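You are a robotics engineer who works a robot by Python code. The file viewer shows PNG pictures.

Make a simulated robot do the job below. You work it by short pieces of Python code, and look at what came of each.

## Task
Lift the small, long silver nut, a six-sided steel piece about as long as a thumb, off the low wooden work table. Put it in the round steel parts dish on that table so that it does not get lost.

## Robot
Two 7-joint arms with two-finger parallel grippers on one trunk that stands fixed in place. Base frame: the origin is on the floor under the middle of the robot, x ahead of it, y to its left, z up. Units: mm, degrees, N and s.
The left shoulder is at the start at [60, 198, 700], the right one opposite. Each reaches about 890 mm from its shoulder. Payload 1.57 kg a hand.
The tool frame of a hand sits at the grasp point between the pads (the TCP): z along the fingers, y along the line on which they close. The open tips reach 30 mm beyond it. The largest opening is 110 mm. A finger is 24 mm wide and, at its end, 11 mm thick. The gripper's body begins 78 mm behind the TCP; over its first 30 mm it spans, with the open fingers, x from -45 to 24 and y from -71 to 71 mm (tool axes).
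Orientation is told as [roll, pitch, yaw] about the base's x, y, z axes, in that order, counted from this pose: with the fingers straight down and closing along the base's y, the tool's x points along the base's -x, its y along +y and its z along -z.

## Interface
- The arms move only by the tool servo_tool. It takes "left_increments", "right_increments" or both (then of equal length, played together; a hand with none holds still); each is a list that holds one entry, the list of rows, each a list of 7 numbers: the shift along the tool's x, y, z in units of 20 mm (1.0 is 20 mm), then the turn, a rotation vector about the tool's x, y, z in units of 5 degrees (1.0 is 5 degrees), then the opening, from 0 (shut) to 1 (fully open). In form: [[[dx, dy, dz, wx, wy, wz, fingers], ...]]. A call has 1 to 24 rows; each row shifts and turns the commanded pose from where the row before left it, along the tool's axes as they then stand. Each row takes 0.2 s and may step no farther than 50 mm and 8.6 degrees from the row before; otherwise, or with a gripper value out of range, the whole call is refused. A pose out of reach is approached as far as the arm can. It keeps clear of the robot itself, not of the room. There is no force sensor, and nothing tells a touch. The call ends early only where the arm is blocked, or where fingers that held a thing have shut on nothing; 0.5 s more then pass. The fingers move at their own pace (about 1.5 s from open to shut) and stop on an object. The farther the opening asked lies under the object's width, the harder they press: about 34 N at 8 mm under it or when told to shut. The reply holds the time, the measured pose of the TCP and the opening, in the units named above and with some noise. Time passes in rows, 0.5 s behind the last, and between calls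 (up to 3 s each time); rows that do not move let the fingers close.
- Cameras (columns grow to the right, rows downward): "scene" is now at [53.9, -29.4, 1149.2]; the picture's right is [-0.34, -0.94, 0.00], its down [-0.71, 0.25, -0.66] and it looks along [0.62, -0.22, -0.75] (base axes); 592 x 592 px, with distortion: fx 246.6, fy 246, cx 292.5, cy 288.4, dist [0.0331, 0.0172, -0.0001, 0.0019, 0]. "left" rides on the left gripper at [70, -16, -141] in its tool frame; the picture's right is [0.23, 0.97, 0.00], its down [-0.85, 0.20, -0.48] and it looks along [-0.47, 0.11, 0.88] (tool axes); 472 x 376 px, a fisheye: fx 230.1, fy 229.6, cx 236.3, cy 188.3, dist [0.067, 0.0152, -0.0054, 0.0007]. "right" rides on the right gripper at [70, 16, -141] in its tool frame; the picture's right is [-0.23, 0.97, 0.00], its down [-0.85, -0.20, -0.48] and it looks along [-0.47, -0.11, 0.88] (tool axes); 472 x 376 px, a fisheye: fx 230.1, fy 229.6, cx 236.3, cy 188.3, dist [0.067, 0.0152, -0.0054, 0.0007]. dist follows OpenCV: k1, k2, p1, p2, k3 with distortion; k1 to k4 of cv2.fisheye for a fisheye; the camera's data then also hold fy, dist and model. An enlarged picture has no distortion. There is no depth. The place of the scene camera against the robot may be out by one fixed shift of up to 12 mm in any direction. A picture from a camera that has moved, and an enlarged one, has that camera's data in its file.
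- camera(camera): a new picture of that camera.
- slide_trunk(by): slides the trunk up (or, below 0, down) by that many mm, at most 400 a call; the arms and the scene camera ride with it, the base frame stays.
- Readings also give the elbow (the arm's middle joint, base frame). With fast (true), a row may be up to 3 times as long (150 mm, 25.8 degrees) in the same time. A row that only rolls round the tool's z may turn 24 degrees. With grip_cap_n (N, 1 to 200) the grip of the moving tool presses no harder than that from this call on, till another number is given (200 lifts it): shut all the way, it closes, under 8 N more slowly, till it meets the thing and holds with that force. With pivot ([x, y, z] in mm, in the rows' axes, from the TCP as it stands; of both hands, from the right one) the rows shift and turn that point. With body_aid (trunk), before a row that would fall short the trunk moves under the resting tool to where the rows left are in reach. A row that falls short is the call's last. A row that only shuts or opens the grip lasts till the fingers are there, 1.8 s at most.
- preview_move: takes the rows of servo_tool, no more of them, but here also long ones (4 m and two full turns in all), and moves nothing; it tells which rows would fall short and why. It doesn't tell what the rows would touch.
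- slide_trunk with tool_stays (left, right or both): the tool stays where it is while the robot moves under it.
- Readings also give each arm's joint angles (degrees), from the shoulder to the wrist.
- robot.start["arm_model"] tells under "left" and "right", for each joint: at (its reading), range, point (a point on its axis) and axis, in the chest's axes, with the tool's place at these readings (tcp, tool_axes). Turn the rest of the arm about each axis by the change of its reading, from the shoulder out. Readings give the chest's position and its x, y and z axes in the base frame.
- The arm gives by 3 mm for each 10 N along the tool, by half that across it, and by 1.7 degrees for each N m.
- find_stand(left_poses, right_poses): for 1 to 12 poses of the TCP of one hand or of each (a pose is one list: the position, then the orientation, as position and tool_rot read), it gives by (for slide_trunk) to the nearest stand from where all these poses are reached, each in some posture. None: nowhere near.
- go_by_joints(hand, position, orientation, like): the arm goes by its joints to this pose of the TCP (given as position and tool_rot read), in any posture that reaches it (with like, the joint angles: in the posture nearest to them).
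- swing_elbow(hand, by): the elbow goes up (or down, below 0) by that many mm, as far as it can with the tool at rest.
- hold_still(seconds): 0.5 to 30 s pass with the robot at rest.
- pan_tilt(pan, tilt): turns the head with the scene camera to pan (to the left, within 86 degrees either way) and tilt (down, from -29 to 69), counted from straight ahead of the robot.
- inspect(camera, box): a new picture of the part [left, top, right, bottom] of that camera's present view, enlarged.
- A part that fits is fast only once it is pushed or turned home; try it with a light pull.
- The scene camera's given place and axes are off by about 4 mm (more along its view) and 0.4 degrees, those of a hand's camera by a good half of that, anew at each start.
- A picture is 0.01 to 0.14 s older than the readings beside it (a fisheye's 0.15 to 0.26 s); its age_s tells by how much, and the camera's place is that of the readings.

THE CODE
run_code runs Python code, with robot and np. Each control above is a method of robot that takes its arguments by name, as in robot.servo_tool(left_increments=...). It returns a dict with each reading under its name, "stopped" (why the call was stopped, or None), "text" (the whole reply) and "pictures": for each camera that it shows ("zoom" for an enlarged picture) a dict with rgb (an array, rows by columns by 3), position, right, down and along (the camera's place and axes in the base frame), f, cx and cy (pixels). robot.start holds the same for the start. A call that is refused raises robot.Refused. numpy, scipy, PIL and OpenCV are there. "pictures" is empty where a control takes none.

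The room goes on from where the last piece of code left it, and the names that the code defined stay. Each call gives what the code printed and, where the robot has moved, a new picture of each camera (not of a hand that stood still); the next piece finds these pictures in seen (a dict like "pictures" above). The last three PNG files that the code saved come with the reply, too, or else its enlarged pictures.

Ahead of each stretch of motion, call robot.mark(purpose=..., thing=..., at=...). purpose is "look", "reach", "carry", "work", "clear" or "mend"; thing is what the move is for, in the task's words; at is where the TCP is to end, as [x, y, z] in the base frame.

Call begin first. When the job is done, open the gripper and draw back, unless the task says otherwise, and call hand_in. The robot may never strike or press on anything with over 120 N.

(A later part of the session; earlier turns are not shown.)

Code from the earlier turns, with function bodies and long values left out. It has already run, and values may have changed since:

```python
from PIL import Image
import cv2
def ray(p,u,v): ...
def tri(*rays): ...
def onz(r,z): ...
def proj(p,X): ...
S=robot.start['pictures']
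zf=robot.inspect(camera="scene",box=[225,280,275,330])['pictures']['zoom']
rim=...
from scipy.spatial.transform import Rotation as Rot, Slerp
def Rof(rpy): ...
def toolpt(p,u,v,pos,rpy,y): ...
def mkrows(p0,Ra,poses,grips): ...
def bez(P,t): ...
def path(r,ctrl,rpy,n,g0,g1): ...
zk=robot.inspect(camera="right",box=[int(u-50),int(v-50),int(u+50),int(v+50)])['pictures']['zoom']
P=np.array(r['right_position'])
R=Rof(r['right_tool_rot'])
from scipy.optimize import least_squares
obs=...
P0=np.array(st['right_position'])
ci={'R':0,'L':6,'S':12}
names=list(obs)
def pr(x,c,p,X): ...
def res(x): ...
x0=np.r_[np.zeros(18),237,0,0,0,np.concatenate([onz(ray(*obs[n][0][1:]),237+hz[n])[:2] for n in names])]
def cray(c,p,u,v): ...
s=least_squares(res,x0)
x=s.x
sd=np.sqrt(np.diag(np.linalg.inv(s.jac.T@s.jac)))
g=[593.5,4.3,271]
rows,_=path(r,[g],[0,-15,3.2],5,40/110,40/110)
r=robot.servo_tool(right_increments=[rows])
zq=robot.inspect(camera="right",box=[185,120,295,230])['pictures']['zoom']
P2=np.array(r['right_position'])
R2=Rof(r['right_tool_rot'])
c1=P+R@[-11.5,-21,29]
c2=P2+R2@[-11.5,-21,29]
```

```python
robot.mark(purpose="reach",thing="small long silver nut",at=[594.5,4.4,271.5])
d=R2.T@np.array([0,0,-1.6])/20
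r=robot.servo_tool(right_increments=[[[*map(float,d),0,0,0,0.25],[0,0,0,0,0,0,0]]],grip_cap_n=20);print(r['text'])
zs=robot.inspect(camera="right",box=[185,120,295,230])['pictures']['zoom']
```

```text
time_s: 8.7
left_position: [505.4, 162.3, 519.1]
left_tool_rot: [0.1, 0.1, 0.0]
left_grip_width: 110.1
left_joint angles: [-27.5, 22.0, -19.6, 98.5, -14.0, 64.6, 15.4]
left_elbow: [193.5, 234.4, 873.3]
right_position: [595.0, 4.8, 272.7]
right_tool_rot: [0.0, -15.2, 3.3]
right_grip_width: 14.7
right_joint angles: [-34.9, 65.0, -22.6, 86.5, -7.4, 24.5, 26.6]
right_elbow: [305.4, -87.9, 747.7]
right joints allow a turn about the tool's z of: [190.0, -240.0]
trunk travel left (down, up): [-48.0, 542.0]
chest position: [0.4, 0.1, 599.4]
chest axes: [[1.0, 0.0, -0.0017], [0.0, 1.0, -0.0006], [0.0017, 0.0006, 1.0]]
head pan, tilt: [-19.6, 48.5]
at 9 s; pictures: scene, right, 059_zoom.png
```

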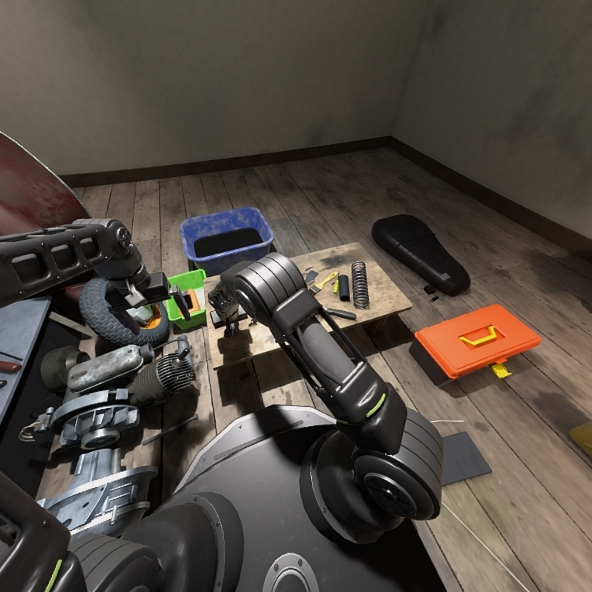

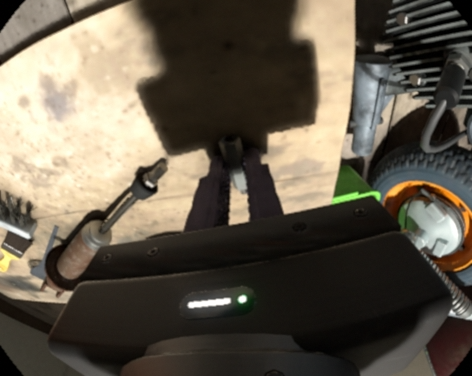

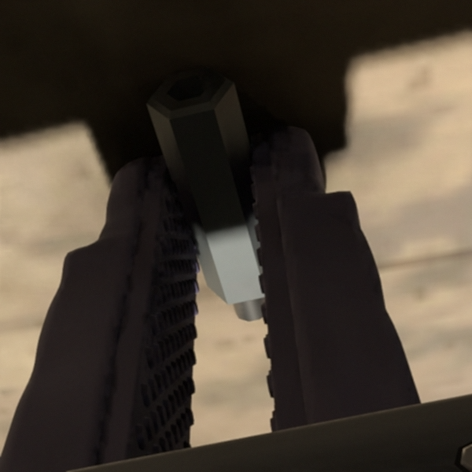

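```python
above=[746,-85,312]
rows,poses=path(r,[[595,5,375],[715,-68,375],above],[0,-24,3],14,0,0)
print(np.array([p for p,_ in poses]).round())
ext=mkrows(above,Rof([0,-24,3]),[([750,-85,275],Rof([0,-24,3]))],[0])
pv=robot.preview_move(right_increments=[rows+ext]);print(pv['text'])
if 'every row is in reach' in pv['text']:
    robot.mark(purpose="carry",thing="small long silver nut",at=above)
    r=robot.servo_tool(right_increments=[rows]);print(r['text'])
    zt_=robot.inspect(camera="right",box=[185,120,295,230])['pictures']['zoom']
    zu=robot.inspect(camera="right",box=[125,40,345,260])['pictures']['zoom']
    zv=robot.inspect(camera="scene",box=[210,255,290,335])['pictures']['zoom']
```

```text
[[595.   5. 277.]
 [596.   4. 289.]
 [600.   2. 305.]
 [608.  -3. 322.]
 [620. -10. 337.]
 [638. -21. 348.]
 [659. -34. 354.]
 [681. -47. 355.]
 [701. -59. 350.]
 [719. -69. 342.]
 [732. -77. 332.]
 [740. -82. 322.]
 [745. -84. 315.]
 [746. -85. 312.]]
every row is in reach
time_s: 11.9
left_position: [505.4, 162.2, 519.1]
left_tool_rot: [0.1, 0.1, 0.0]
left_grip_width: 110.1
left_joint angles: [-27.5, 21.9, -19.6, 98.5, -14.0, 64.6, 15.5]
left_elbow: [197.2, 238.0, 879.7]
right_position: [744.1, -87.7, 309.0]
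right_tool_rot: [0.1, -24.1, 2.9]
right_grip_width: 14.6
right_joint angles: [-17.4, 70.7, -19.5, 58.3, -8.0, 31.9, 13.0]
right_elbow: [351.8, -148.7, 691.7]
right joints allow a turn about the tool's z of: [190.0, -210.0]
trunk travel left (down, up): [-48.0, 542.0]
chest position: [0.8, 0.0, 599.4]
chest axes: [[1.0, 0.0, -0.0024], [0.0, 1.0, -0.0003], [0.0024, 0.0003, 1.0]]
head pan, tilt: [-19.6, 48.5]
at 12 s; pictures: scene, right, 063_zoom.png, 064_zoom.png, 065_zoom.png
```

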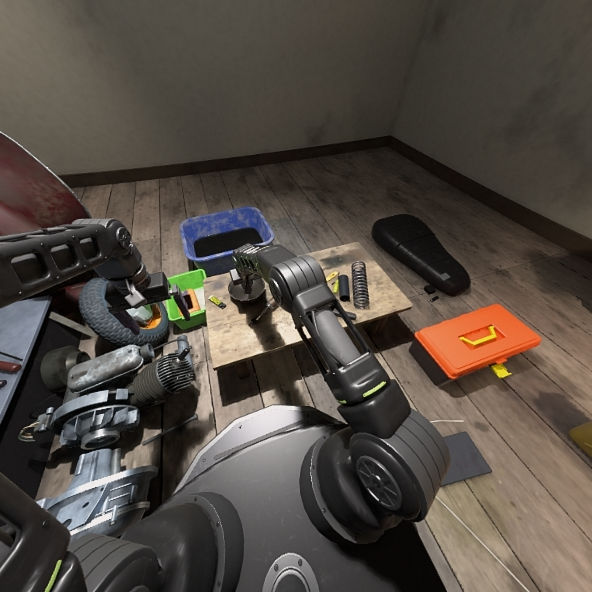

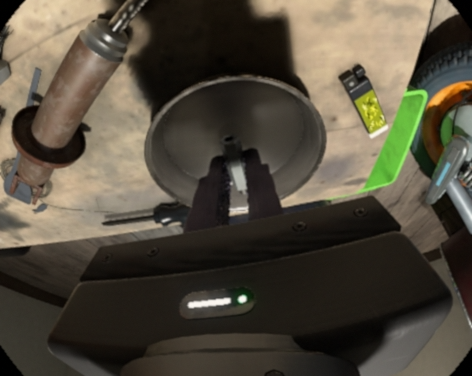

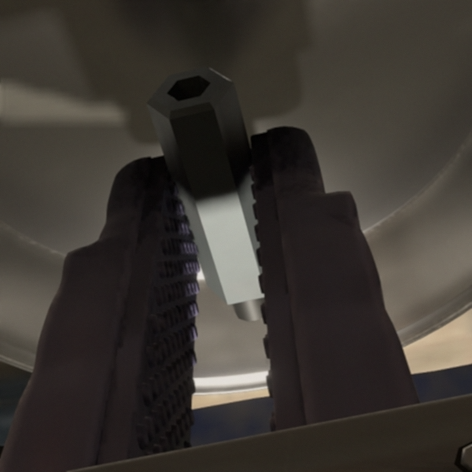

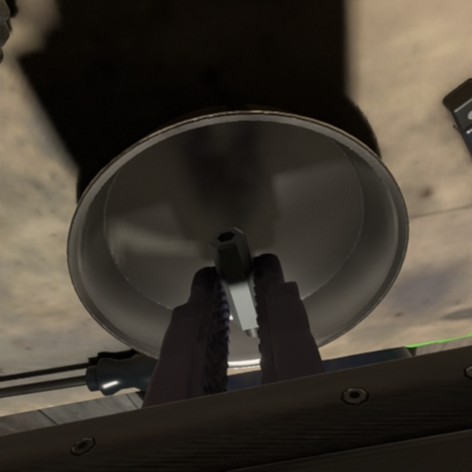

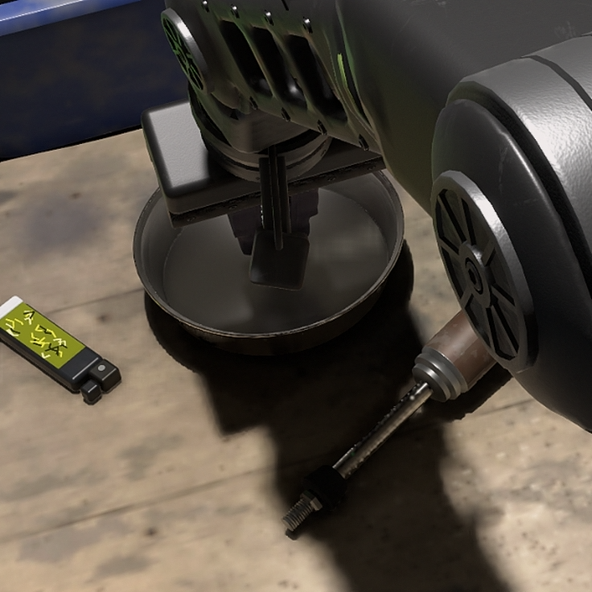

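```python
def circ(c,p,pts,z):
    Q=np.array([onz(cray(c,p,*q),z)[:2] for q in pts]);s=np.linalg.lstsq(np.c_[2*Q,np.ones(len(Q))],(Q**2).sum(1),rcond=None)[0]
    return s[:2].round(1),np.sqrt(s[2]+s[:2]@s[:2]).round(1)
A=[(104,225),(125,275),(160,303),(365,215),(350,165),(340,270),(310,295),(115,180)]
B=[(131,320),(160,240),(230,186),(310,174),(400,192),(455,245),(468,290)]
for z in (234,238,242,246,250):print(z,circ('R',zu,A,z),circ('S',zf,B,z))
A2=[(67,250),(85,190),(150,133),(240,111),(330,122),(390,173),(409,235),(380,300),(330,343),(140,351),(85,305)]
for z in (260,265,270,275):print(z,circ('R',zu,A2,z),circ('S',zf,rim,z))
```

```text
234 (array([774.3, -85.1]), np.float64(70.2)) (array([771.4, -85.5]), np.float64(65.5))
238 (array([770.9, -84.9]), np.float64(68.6)) (array([768.3, -85.2]), np.float64(65.1))
242 (array([767.5, -84.8]), np.float64(67.0)) (array([765.1, -85. ]), np.float64(64.9))
246 (array([764.1, -84.6]), np.float64(65.4)) (array([762. , -84.8]), np.float64(64.6))
250 (array([760.7, -84.4]), np.float64(63.9)) (array([758.9, -84.5]), np.float64(64.3))
260 (array([779.4, -85.8]), np.float64(86.5)) (array([773.2, -85.9]), np.float64(77.5))
265 (array([774.3, -85.6]), np.float64(83.7)) (array([769.1, -85.6]), np.float64(77.1))
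270 (array([769.1, -85.3]), np.float64(80.8)) (array([765. , -85.3]), np.float64(76.7))
275 (array([764., -85.]), np.float64(78.0)) (array([760.9, -85. ]), np.float64(76.2))
at 12 s; pictures: none, as the robot has not moved
```

```python
zw=robot.inspect(camera="right",box=[300,50,410,160])['pictures']['zoom']
zx=robot.inspect(camera="right",box=[135,95,215,175])['pictures']['zoom']
zy=robot.inspect(camera="scene",box=[206,262,272,328])['pictures']['zoom']
```

```text
at 12 s; pictures: 067_zoom.png, 068_zoom.png, 069_zoom.png
```

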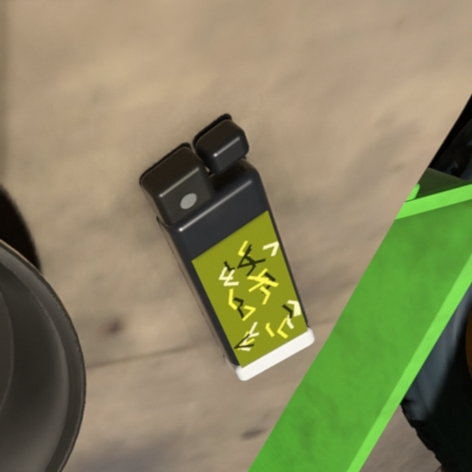

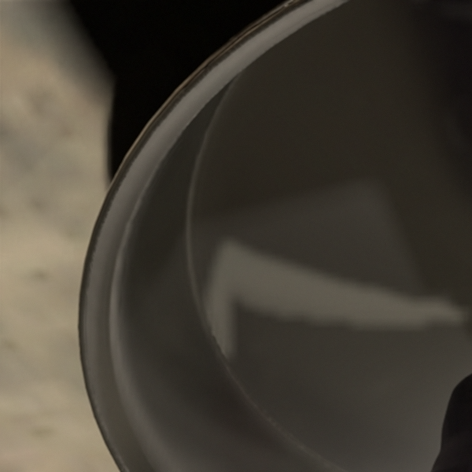

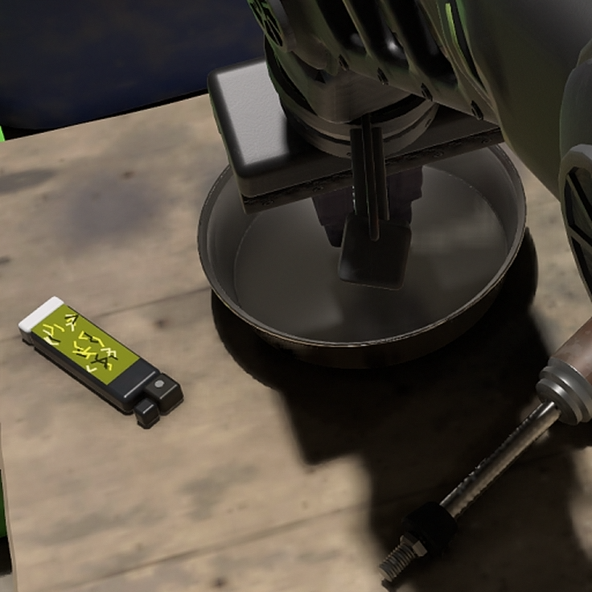

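```python
for a,b in [((188,201),(159,384)),((191,261),(140,357)),((268,210),(107,385)),((240,367),(64,304)),((308,330),(31,329))]:
    print(tri(cray('R',zw,*a),cray('S',zy,*b)))
print('edge',tri(cray('R',zw,159,220),cray('S',zy,159,378)))
fl=[(zx,q) for q in [(235,80),(200,150),(188,230),(200,310),(240,385),(290,438)]]+[(zw,q) for q in [(5,330),(13,370),(8,410)]]+[(zt_,q) for q in [(0,241),(50,270),(365,233),(420,193),(465,140)]]
def circ2(L,z):
    Q=np.array([onz(cray('R',p,*q),z)[:2] for p,q in L]);s=np.linalg.lstsq(np.c_[2*Q,np.ones(len(Q))],(Q**2).sum(1),rcond=None)[0]
    rr=np.sqrt(s[2]+s[:2]@s[:2]);return s[:2].round(1),rr.round(1),np.std(np.linalg.norm(Q-s[:2],axis=1)).round(2)
for z in (238,242,246,250):print(z,circ2(fl,z),circ('S',zf,B,z),onz(cray('S',zf,300,302),z))
rm=[(zx,q) for q in [(288,0),(200,66),(115,175),(79,310),(120,470)]]+[(zw,q) for q in [(0,240),(60,297),(87,380),(65,468)]]+[(zt_,q) for q in [(230,394),(0,360),(440,343)]]+[(zu,(240,111))]
for z in (268,272,276,280):print(z,circ2(rm,z),circ('S',zf,rim,z))
print('outer bottom');
for z in (236,240,244,248):print(z,[np.linalg.norm(onz(cray('S',zy,*q),z)[:2]-[764,-85]).round(1) for q in [(300,363),(350,368),(400,364),(450,342)]])
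```

```text
(array([720.5,  22. , 247.1]), [0.4, 0.4])
(array([738. ,  27.4, 248.1]), [0.2, 0.2])
(array([726.9,  44.1, 248.2]), [0.4, 0.4])
(array([781.3,  55.7, 248.3]), [0.4, 0.4])
(array([770. ,  72. , 249.4]), [0.3, 0.3])
edge (array([731.3,  21.7, 237.1]), [0.5, 0.5])
238 (array([773. , -86.7]), np.float64(69.1), np.float64(1.99)) (array([768.3, -85.2]), np.float64(65.1)) [767.1 -85.6 238. ]
242 (array([769.5, -86.4]), np.float64(67.5), np.float64(1.94)) (array([765.1, -85. ]), np.float64(64.9)) [764.  -85.3 242. ]
246 (array([766.1, -86.2]), np.float64(65.9), np.float64(1.9)) (array([762. , -84.8]), np.float64(64.6)) [760.8 -85.1 246. ]
250 (array([762.6, -86. ]), np.float64(64.3), np.float64(1.86)) (array([758.9, -84.5]), np.float64(64.3)) [757.7 -84.8 250. ]
268 (array([773.1, -85.1]), np.float64(83.2), np.float64(1.52)) (array([766.6, -85.4]), np.float64(76.8))
272 (array([768.9, -84.9]), np.float64(80.8), np.float64(1.48)) (array([763.4, -85.2]), np.float64(76.5))
276 (array([764.7, -84.7]), np.float64(78.5), np.float64(1.43)) (array([760.1, -84.9]), np.float64(76.1))
280 (array([760.5, -84.5]), np.float64(76.2), np.float64(1.39)) (array([756.8, -84.7]), np.float64(75.8))
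outer bottom
236 [np.float64(62.4), np.float64(59.3), np.float64(60.2), np.float64(60.3)]
240 [np.float64(64.9), np.float64(62.4), np.float64(63.4), np.float64(63.1)]
244 [np.float64(67.3), np.float64(65.5), np.float64(66.6), np.float64(66.0)]
248 [np.float64(69.8), np.float64(68.6), np.float64(69.8), np.float64(68.9)]
at 12 s; pictures: none, as the robot has not moved
```

```python
def ortho(c,p,z,cx=765,cy=-85,half=100,k=3):
    e=x[ci[c]:ci[c]+6];n=2*half*k
    jj,ii=np.meshgrid(np.arange(n),np.arange(n))
    X=np.stack([cx+half-ii/k,cy+half-jj/k,np.full(ii.shape,z)],-1).reshape(-1,3)-p['position']
    cc=Rot.from_rotvec(e[3:],degrees=True).apply(X@np.c_[p['right'],p['down'],p['along']]-e[:3])
    u=(p['cx']+p['f']*cc[:,0]/cc[:,2]).reshape(n,n).astype('f4');v=(p['cy']+p['f']*cc[:,1]/cc[:,2]).reshape(n,n).astype('f4')
    im=cv2.remap(np.ascontiguousarray(p['rgb']),u,v,cv2.INTER_CUBIC)
    return (255*(im/255.)**0.6).astype('u1')
for nm,z,rad in (('fl',241,65),('rim',272,76.5)):
    ims=[ortho('R',zu,z),ortho('S',zf,z)]
    for im in ims:
        for a in np.arange(0,360,10):cv2.circle(im,(int(round(300+3*rad*np.cos(np.radians(a)))),int(round(300+3*rad*np.sin(np.radians(a))))),1,(255,0,0),-1)
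    Image.fromarray(np.hstack(ims)).save(nm+'.png')
print({k:v for k,v in zu.items() if k!='rgb'})
```

```text
{'position': array([623.8, -76.5, 411.1]), 'right': array([0.159 , 0.9827, 0.095 ]), 'down': array([ 0.5942, -0.1721,  0.7857]), 'along': array([ 0.7884, -0.0684, -0.6113]), 'f': 409.3, 'cx': 239.0, 'cy': 325.5, 'age_s': 0.177}
at 12 s; pictures: fl.png, rim.png
```

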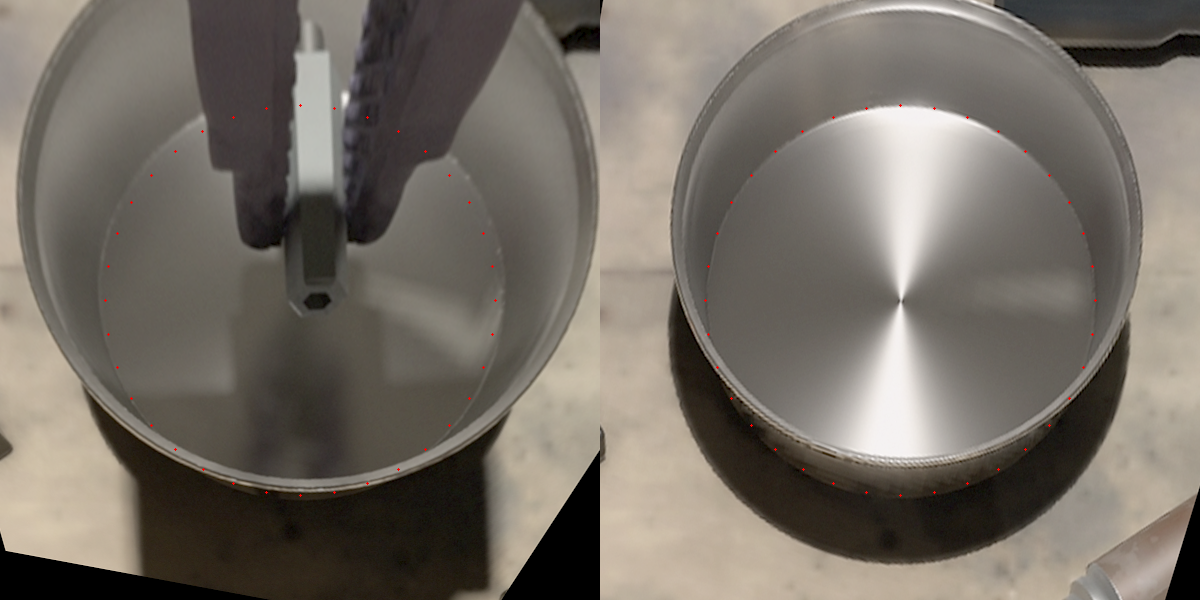

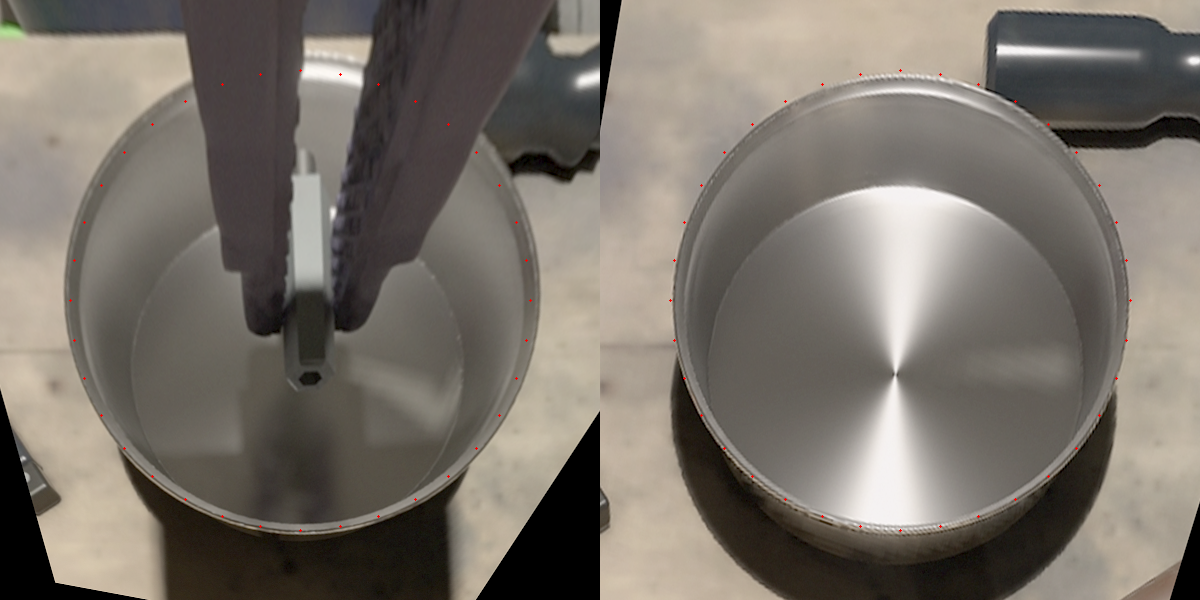

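```python
def M(p):return np.c_[p['right'],p['down'],p['along']]
for p in (zk,zq,zs,zt_):
    off=M(S['right']).T@(P0-S['right']['position']);print((p['position']+M(p)@off).round(1))
h=onz(cray('R',zs,188,87),244.3);f_=onz(cray('R',zs,246,301),251.3)
for nm,X in (('near low',h-[0,0,7]),('far low',f_-[0,0,14])):
    print(nm,X,(zt_['position']+M(zt_)@M(zs).T@(X-zs['position'])).round(1))
```

```text
[582.    4.5 313.7]
[595.3   5.4 272.7]
[594.7   5.6 271.1]
[746.6 -85.2 310.5]
near low [575.1   2.8 237.3] [732.6 -87.5 274. ]
far low [621.8   5.7 237.3] [778.7 -85.1 281.3]
at 12 s; pictures: none, as the robot has not moved
```

```python
tgt=np.array(r['right_position'])+[2,0,-27.5]
robot.mark(purpose="carry",thing="small long silver nut",at=[748,-85.5,283])
rows,_=path(r,[list(tgt)],r['right_tool_rot'],5,0,0)
r=robot.servo_tool(right_increments=[rows]);print(r['text'])
z3=robot.inspect(camera="right",box=[180,105,290,215])['pictures']['zoom']
z4=robot.inspect(camera="right",box=[115,50,355,290])['pictures']['zoom']
print((z3['position']+M(z3)@off).round(1))
Image.fromarray((255*(z3['rgb']/255.)**0.55).astype('u1')).resize((944,944),Image.BICUBIC).save('a.png')
Image.fromarray(np.hstack([ortho('R',zu,247),ortho('R',z4,247)])).save('b.png')
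```

```text
time_s: 13.3
left_position: [505.3, 162.2, 519.0]
left_tool_rot: [0.1, 0.1, 0.0]
left_grip_width: 110.1
left_joint angles: [-27.5, 22.0, -19.6, 98.5, -14.0, 64.6, 15.4]
left_elbow: [196.1, 235.6, 876.3]
right_position: [746.6, -86.1, 287.0]
right_tool_rot: [0.0, -24.1, 2.9]
right_grip_width: 14.7
right_joint angles: [-16.2, 74.2, -19.3, 55.5, -7.9, 31.1, 13.0]
right_elbow: [355.4, -146.7, 673.3]
right joints allow a turn about the tool's z of: [190.0, -210.0]
trunk travel left (down, up): [-48.0, 542.0]
chest position: [0.5, 0.0, 599.5]
chest axes: [[1.0, -0.0001, -0.0017], [0.0001, 1.0, -0.0003], [0.0017, 0.0003, 1.0]]
head pan, tilt: [-19.6, 48.5]
[747.3 -84.9 287.1]
at 13 s; pictures: scene, right, a.png, b.png
```

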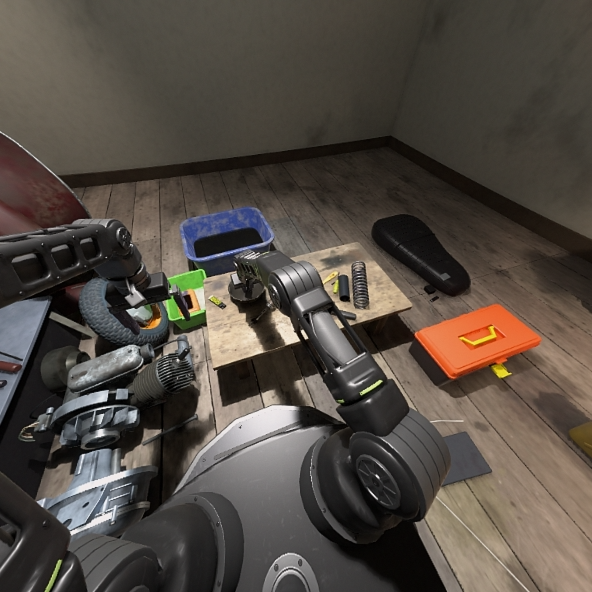

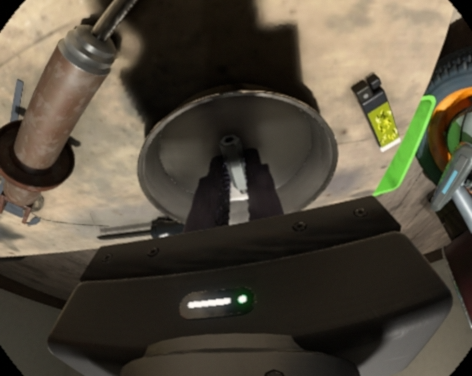

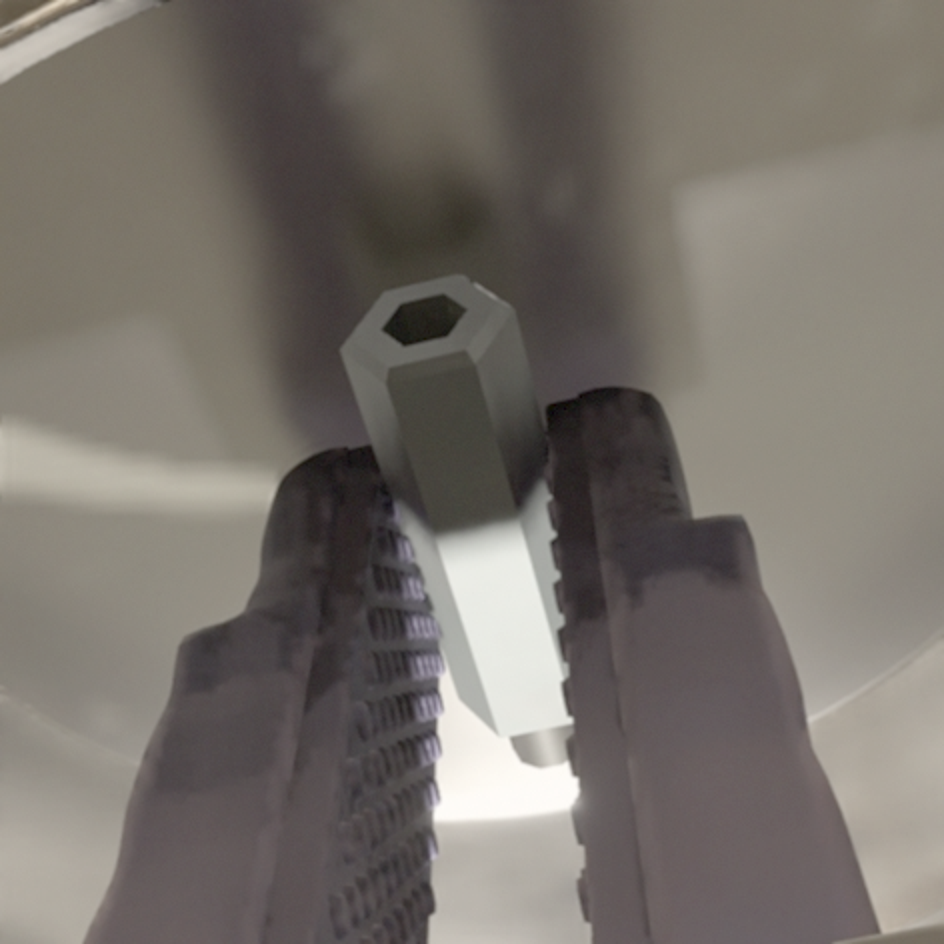

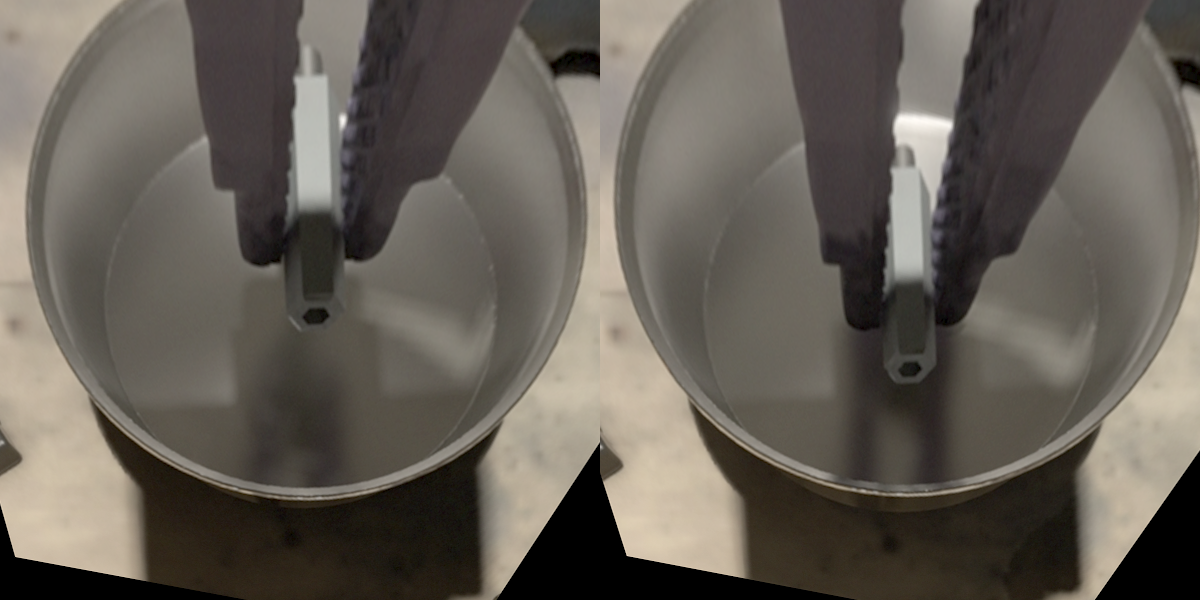

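```python
end=[600,-150,420]
robot.mark(purpose="clear",thing="small long silver nut",at=end)
Rn=Rof(r['right_tool_rot']);d=Rn.T@np.array([0,0,3.0])/20
op=[[*map(float,d),0,0,0,0.18],[0,0,0,0,0,0,0.36]]
r2=dict(r);r2['right_position']=list(np.array(r['right_position'])+[0,0,-1])
rows,poses=path(r2,[[735,-86,370],[690,-100,410],end],[0,-12,0],12,0.36,0.36)
for i,row in enumerate(rows):row[6]=float(np.clip(0.36+(i-3)*0.64/7,0.36,1))
print(np.array([p for p,_ in poses]).round())
pv=robot.preview_move(right_increments=[op+rows]);print(pv['text'])
if 'every row is in reach' in pv['text']:
    r=robot.servo_tool(right_increments=[op+rows]);print(r['text'])
    z5=robot.inspect(camera="scene",box=[200,250,290,340])['pictures']['zoom']
    z6=robot.inspect(camera="scene",box=[190,200,420,400])['pictures']['zoom']
```

```text
[[ 746.  -86.  291.]
 [ 743.  -86.  304.]
 [ 739.  -87.  322.]
 [ 731.  -89.  343.]
 [ 719.  -93.  363.]
 [ 703.  -99.  381.]
 [ 683. -108.  395.]
 [ 661. -118.  406.]
 [ 639. -129.  413.]
 [ 619. -139.  417.]
 [ 605. -147.  419.]
 [ 600. -150.  420.]]
every row is in reach
time_s: 16.7
left_position: [505.4, 162.1, 519.1]
left_tool_rot: [0.1, 0.1, 0.0]
left_grip_width: 110.1
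left_joint angles: [-27.5, 22.0, -19.6, 98.5, -14.0, 64.6, 15.4]
left_elbow: [196.1, 235.6, 876.3]
right_position: [600.2, -150.3, 419.3]
right_tool_rot: [-0.1, -12.0, -0.1]
right_grip_width: 109.9
right_joint angles: [-25.1, 38.7, -23.2, 93.1, -10.6, 41.2, 13.1]
right_elbow: [263.5, -199.4, 832.9]
right joints allow a turn about the tool's z of: [200.0, -210.0]
trunk travel left (down, up): [-48.0, 542.0]
chest position: [0.6, -0.1, 599.4]
chest axes: [[1.0, 0.0, -0.0019], [0.0, 1.0, -0.0001], [0.0019, 0.0001, 1.0]]
head pan, tilt: [-19.6, 48.5]
at 17 s; pictures: scene, right, 076_zoom.png, 077_zoom.png
```

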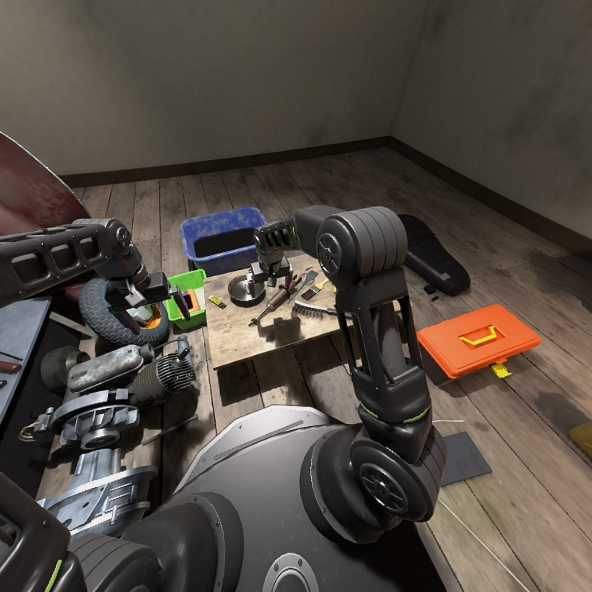

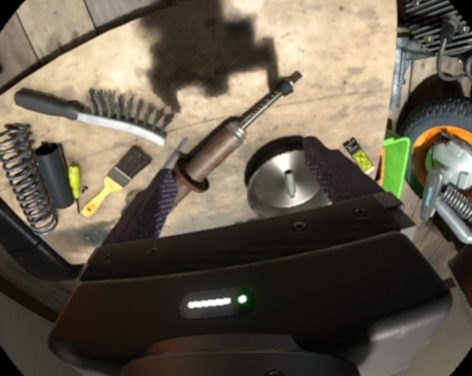

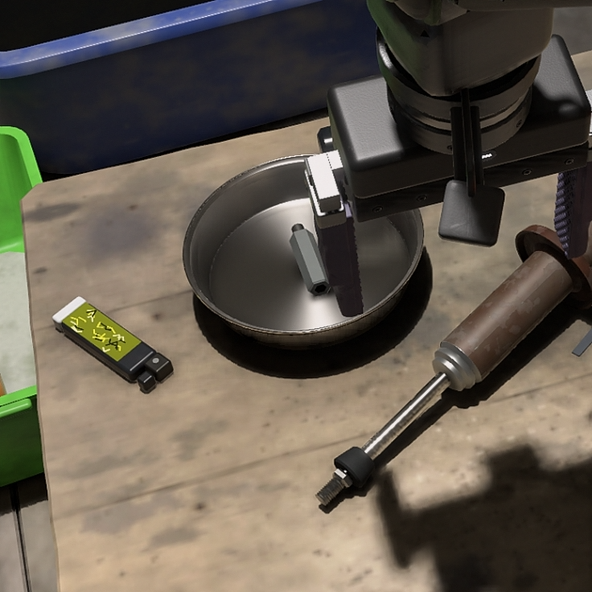

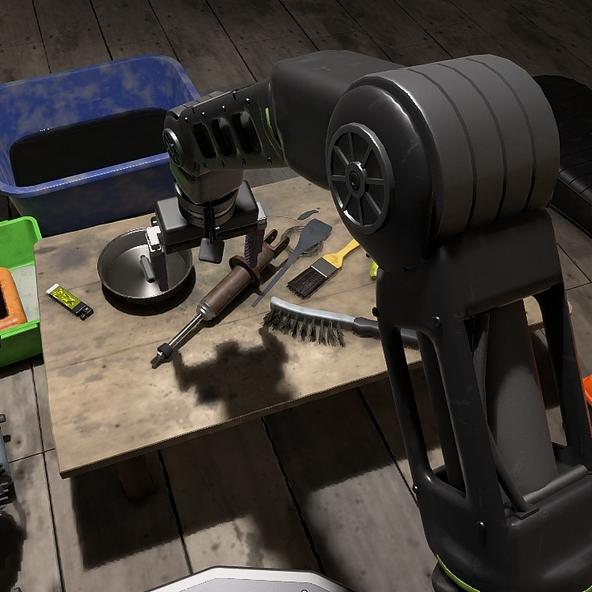

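Request:
hand_in()

```text
Handed in.
```

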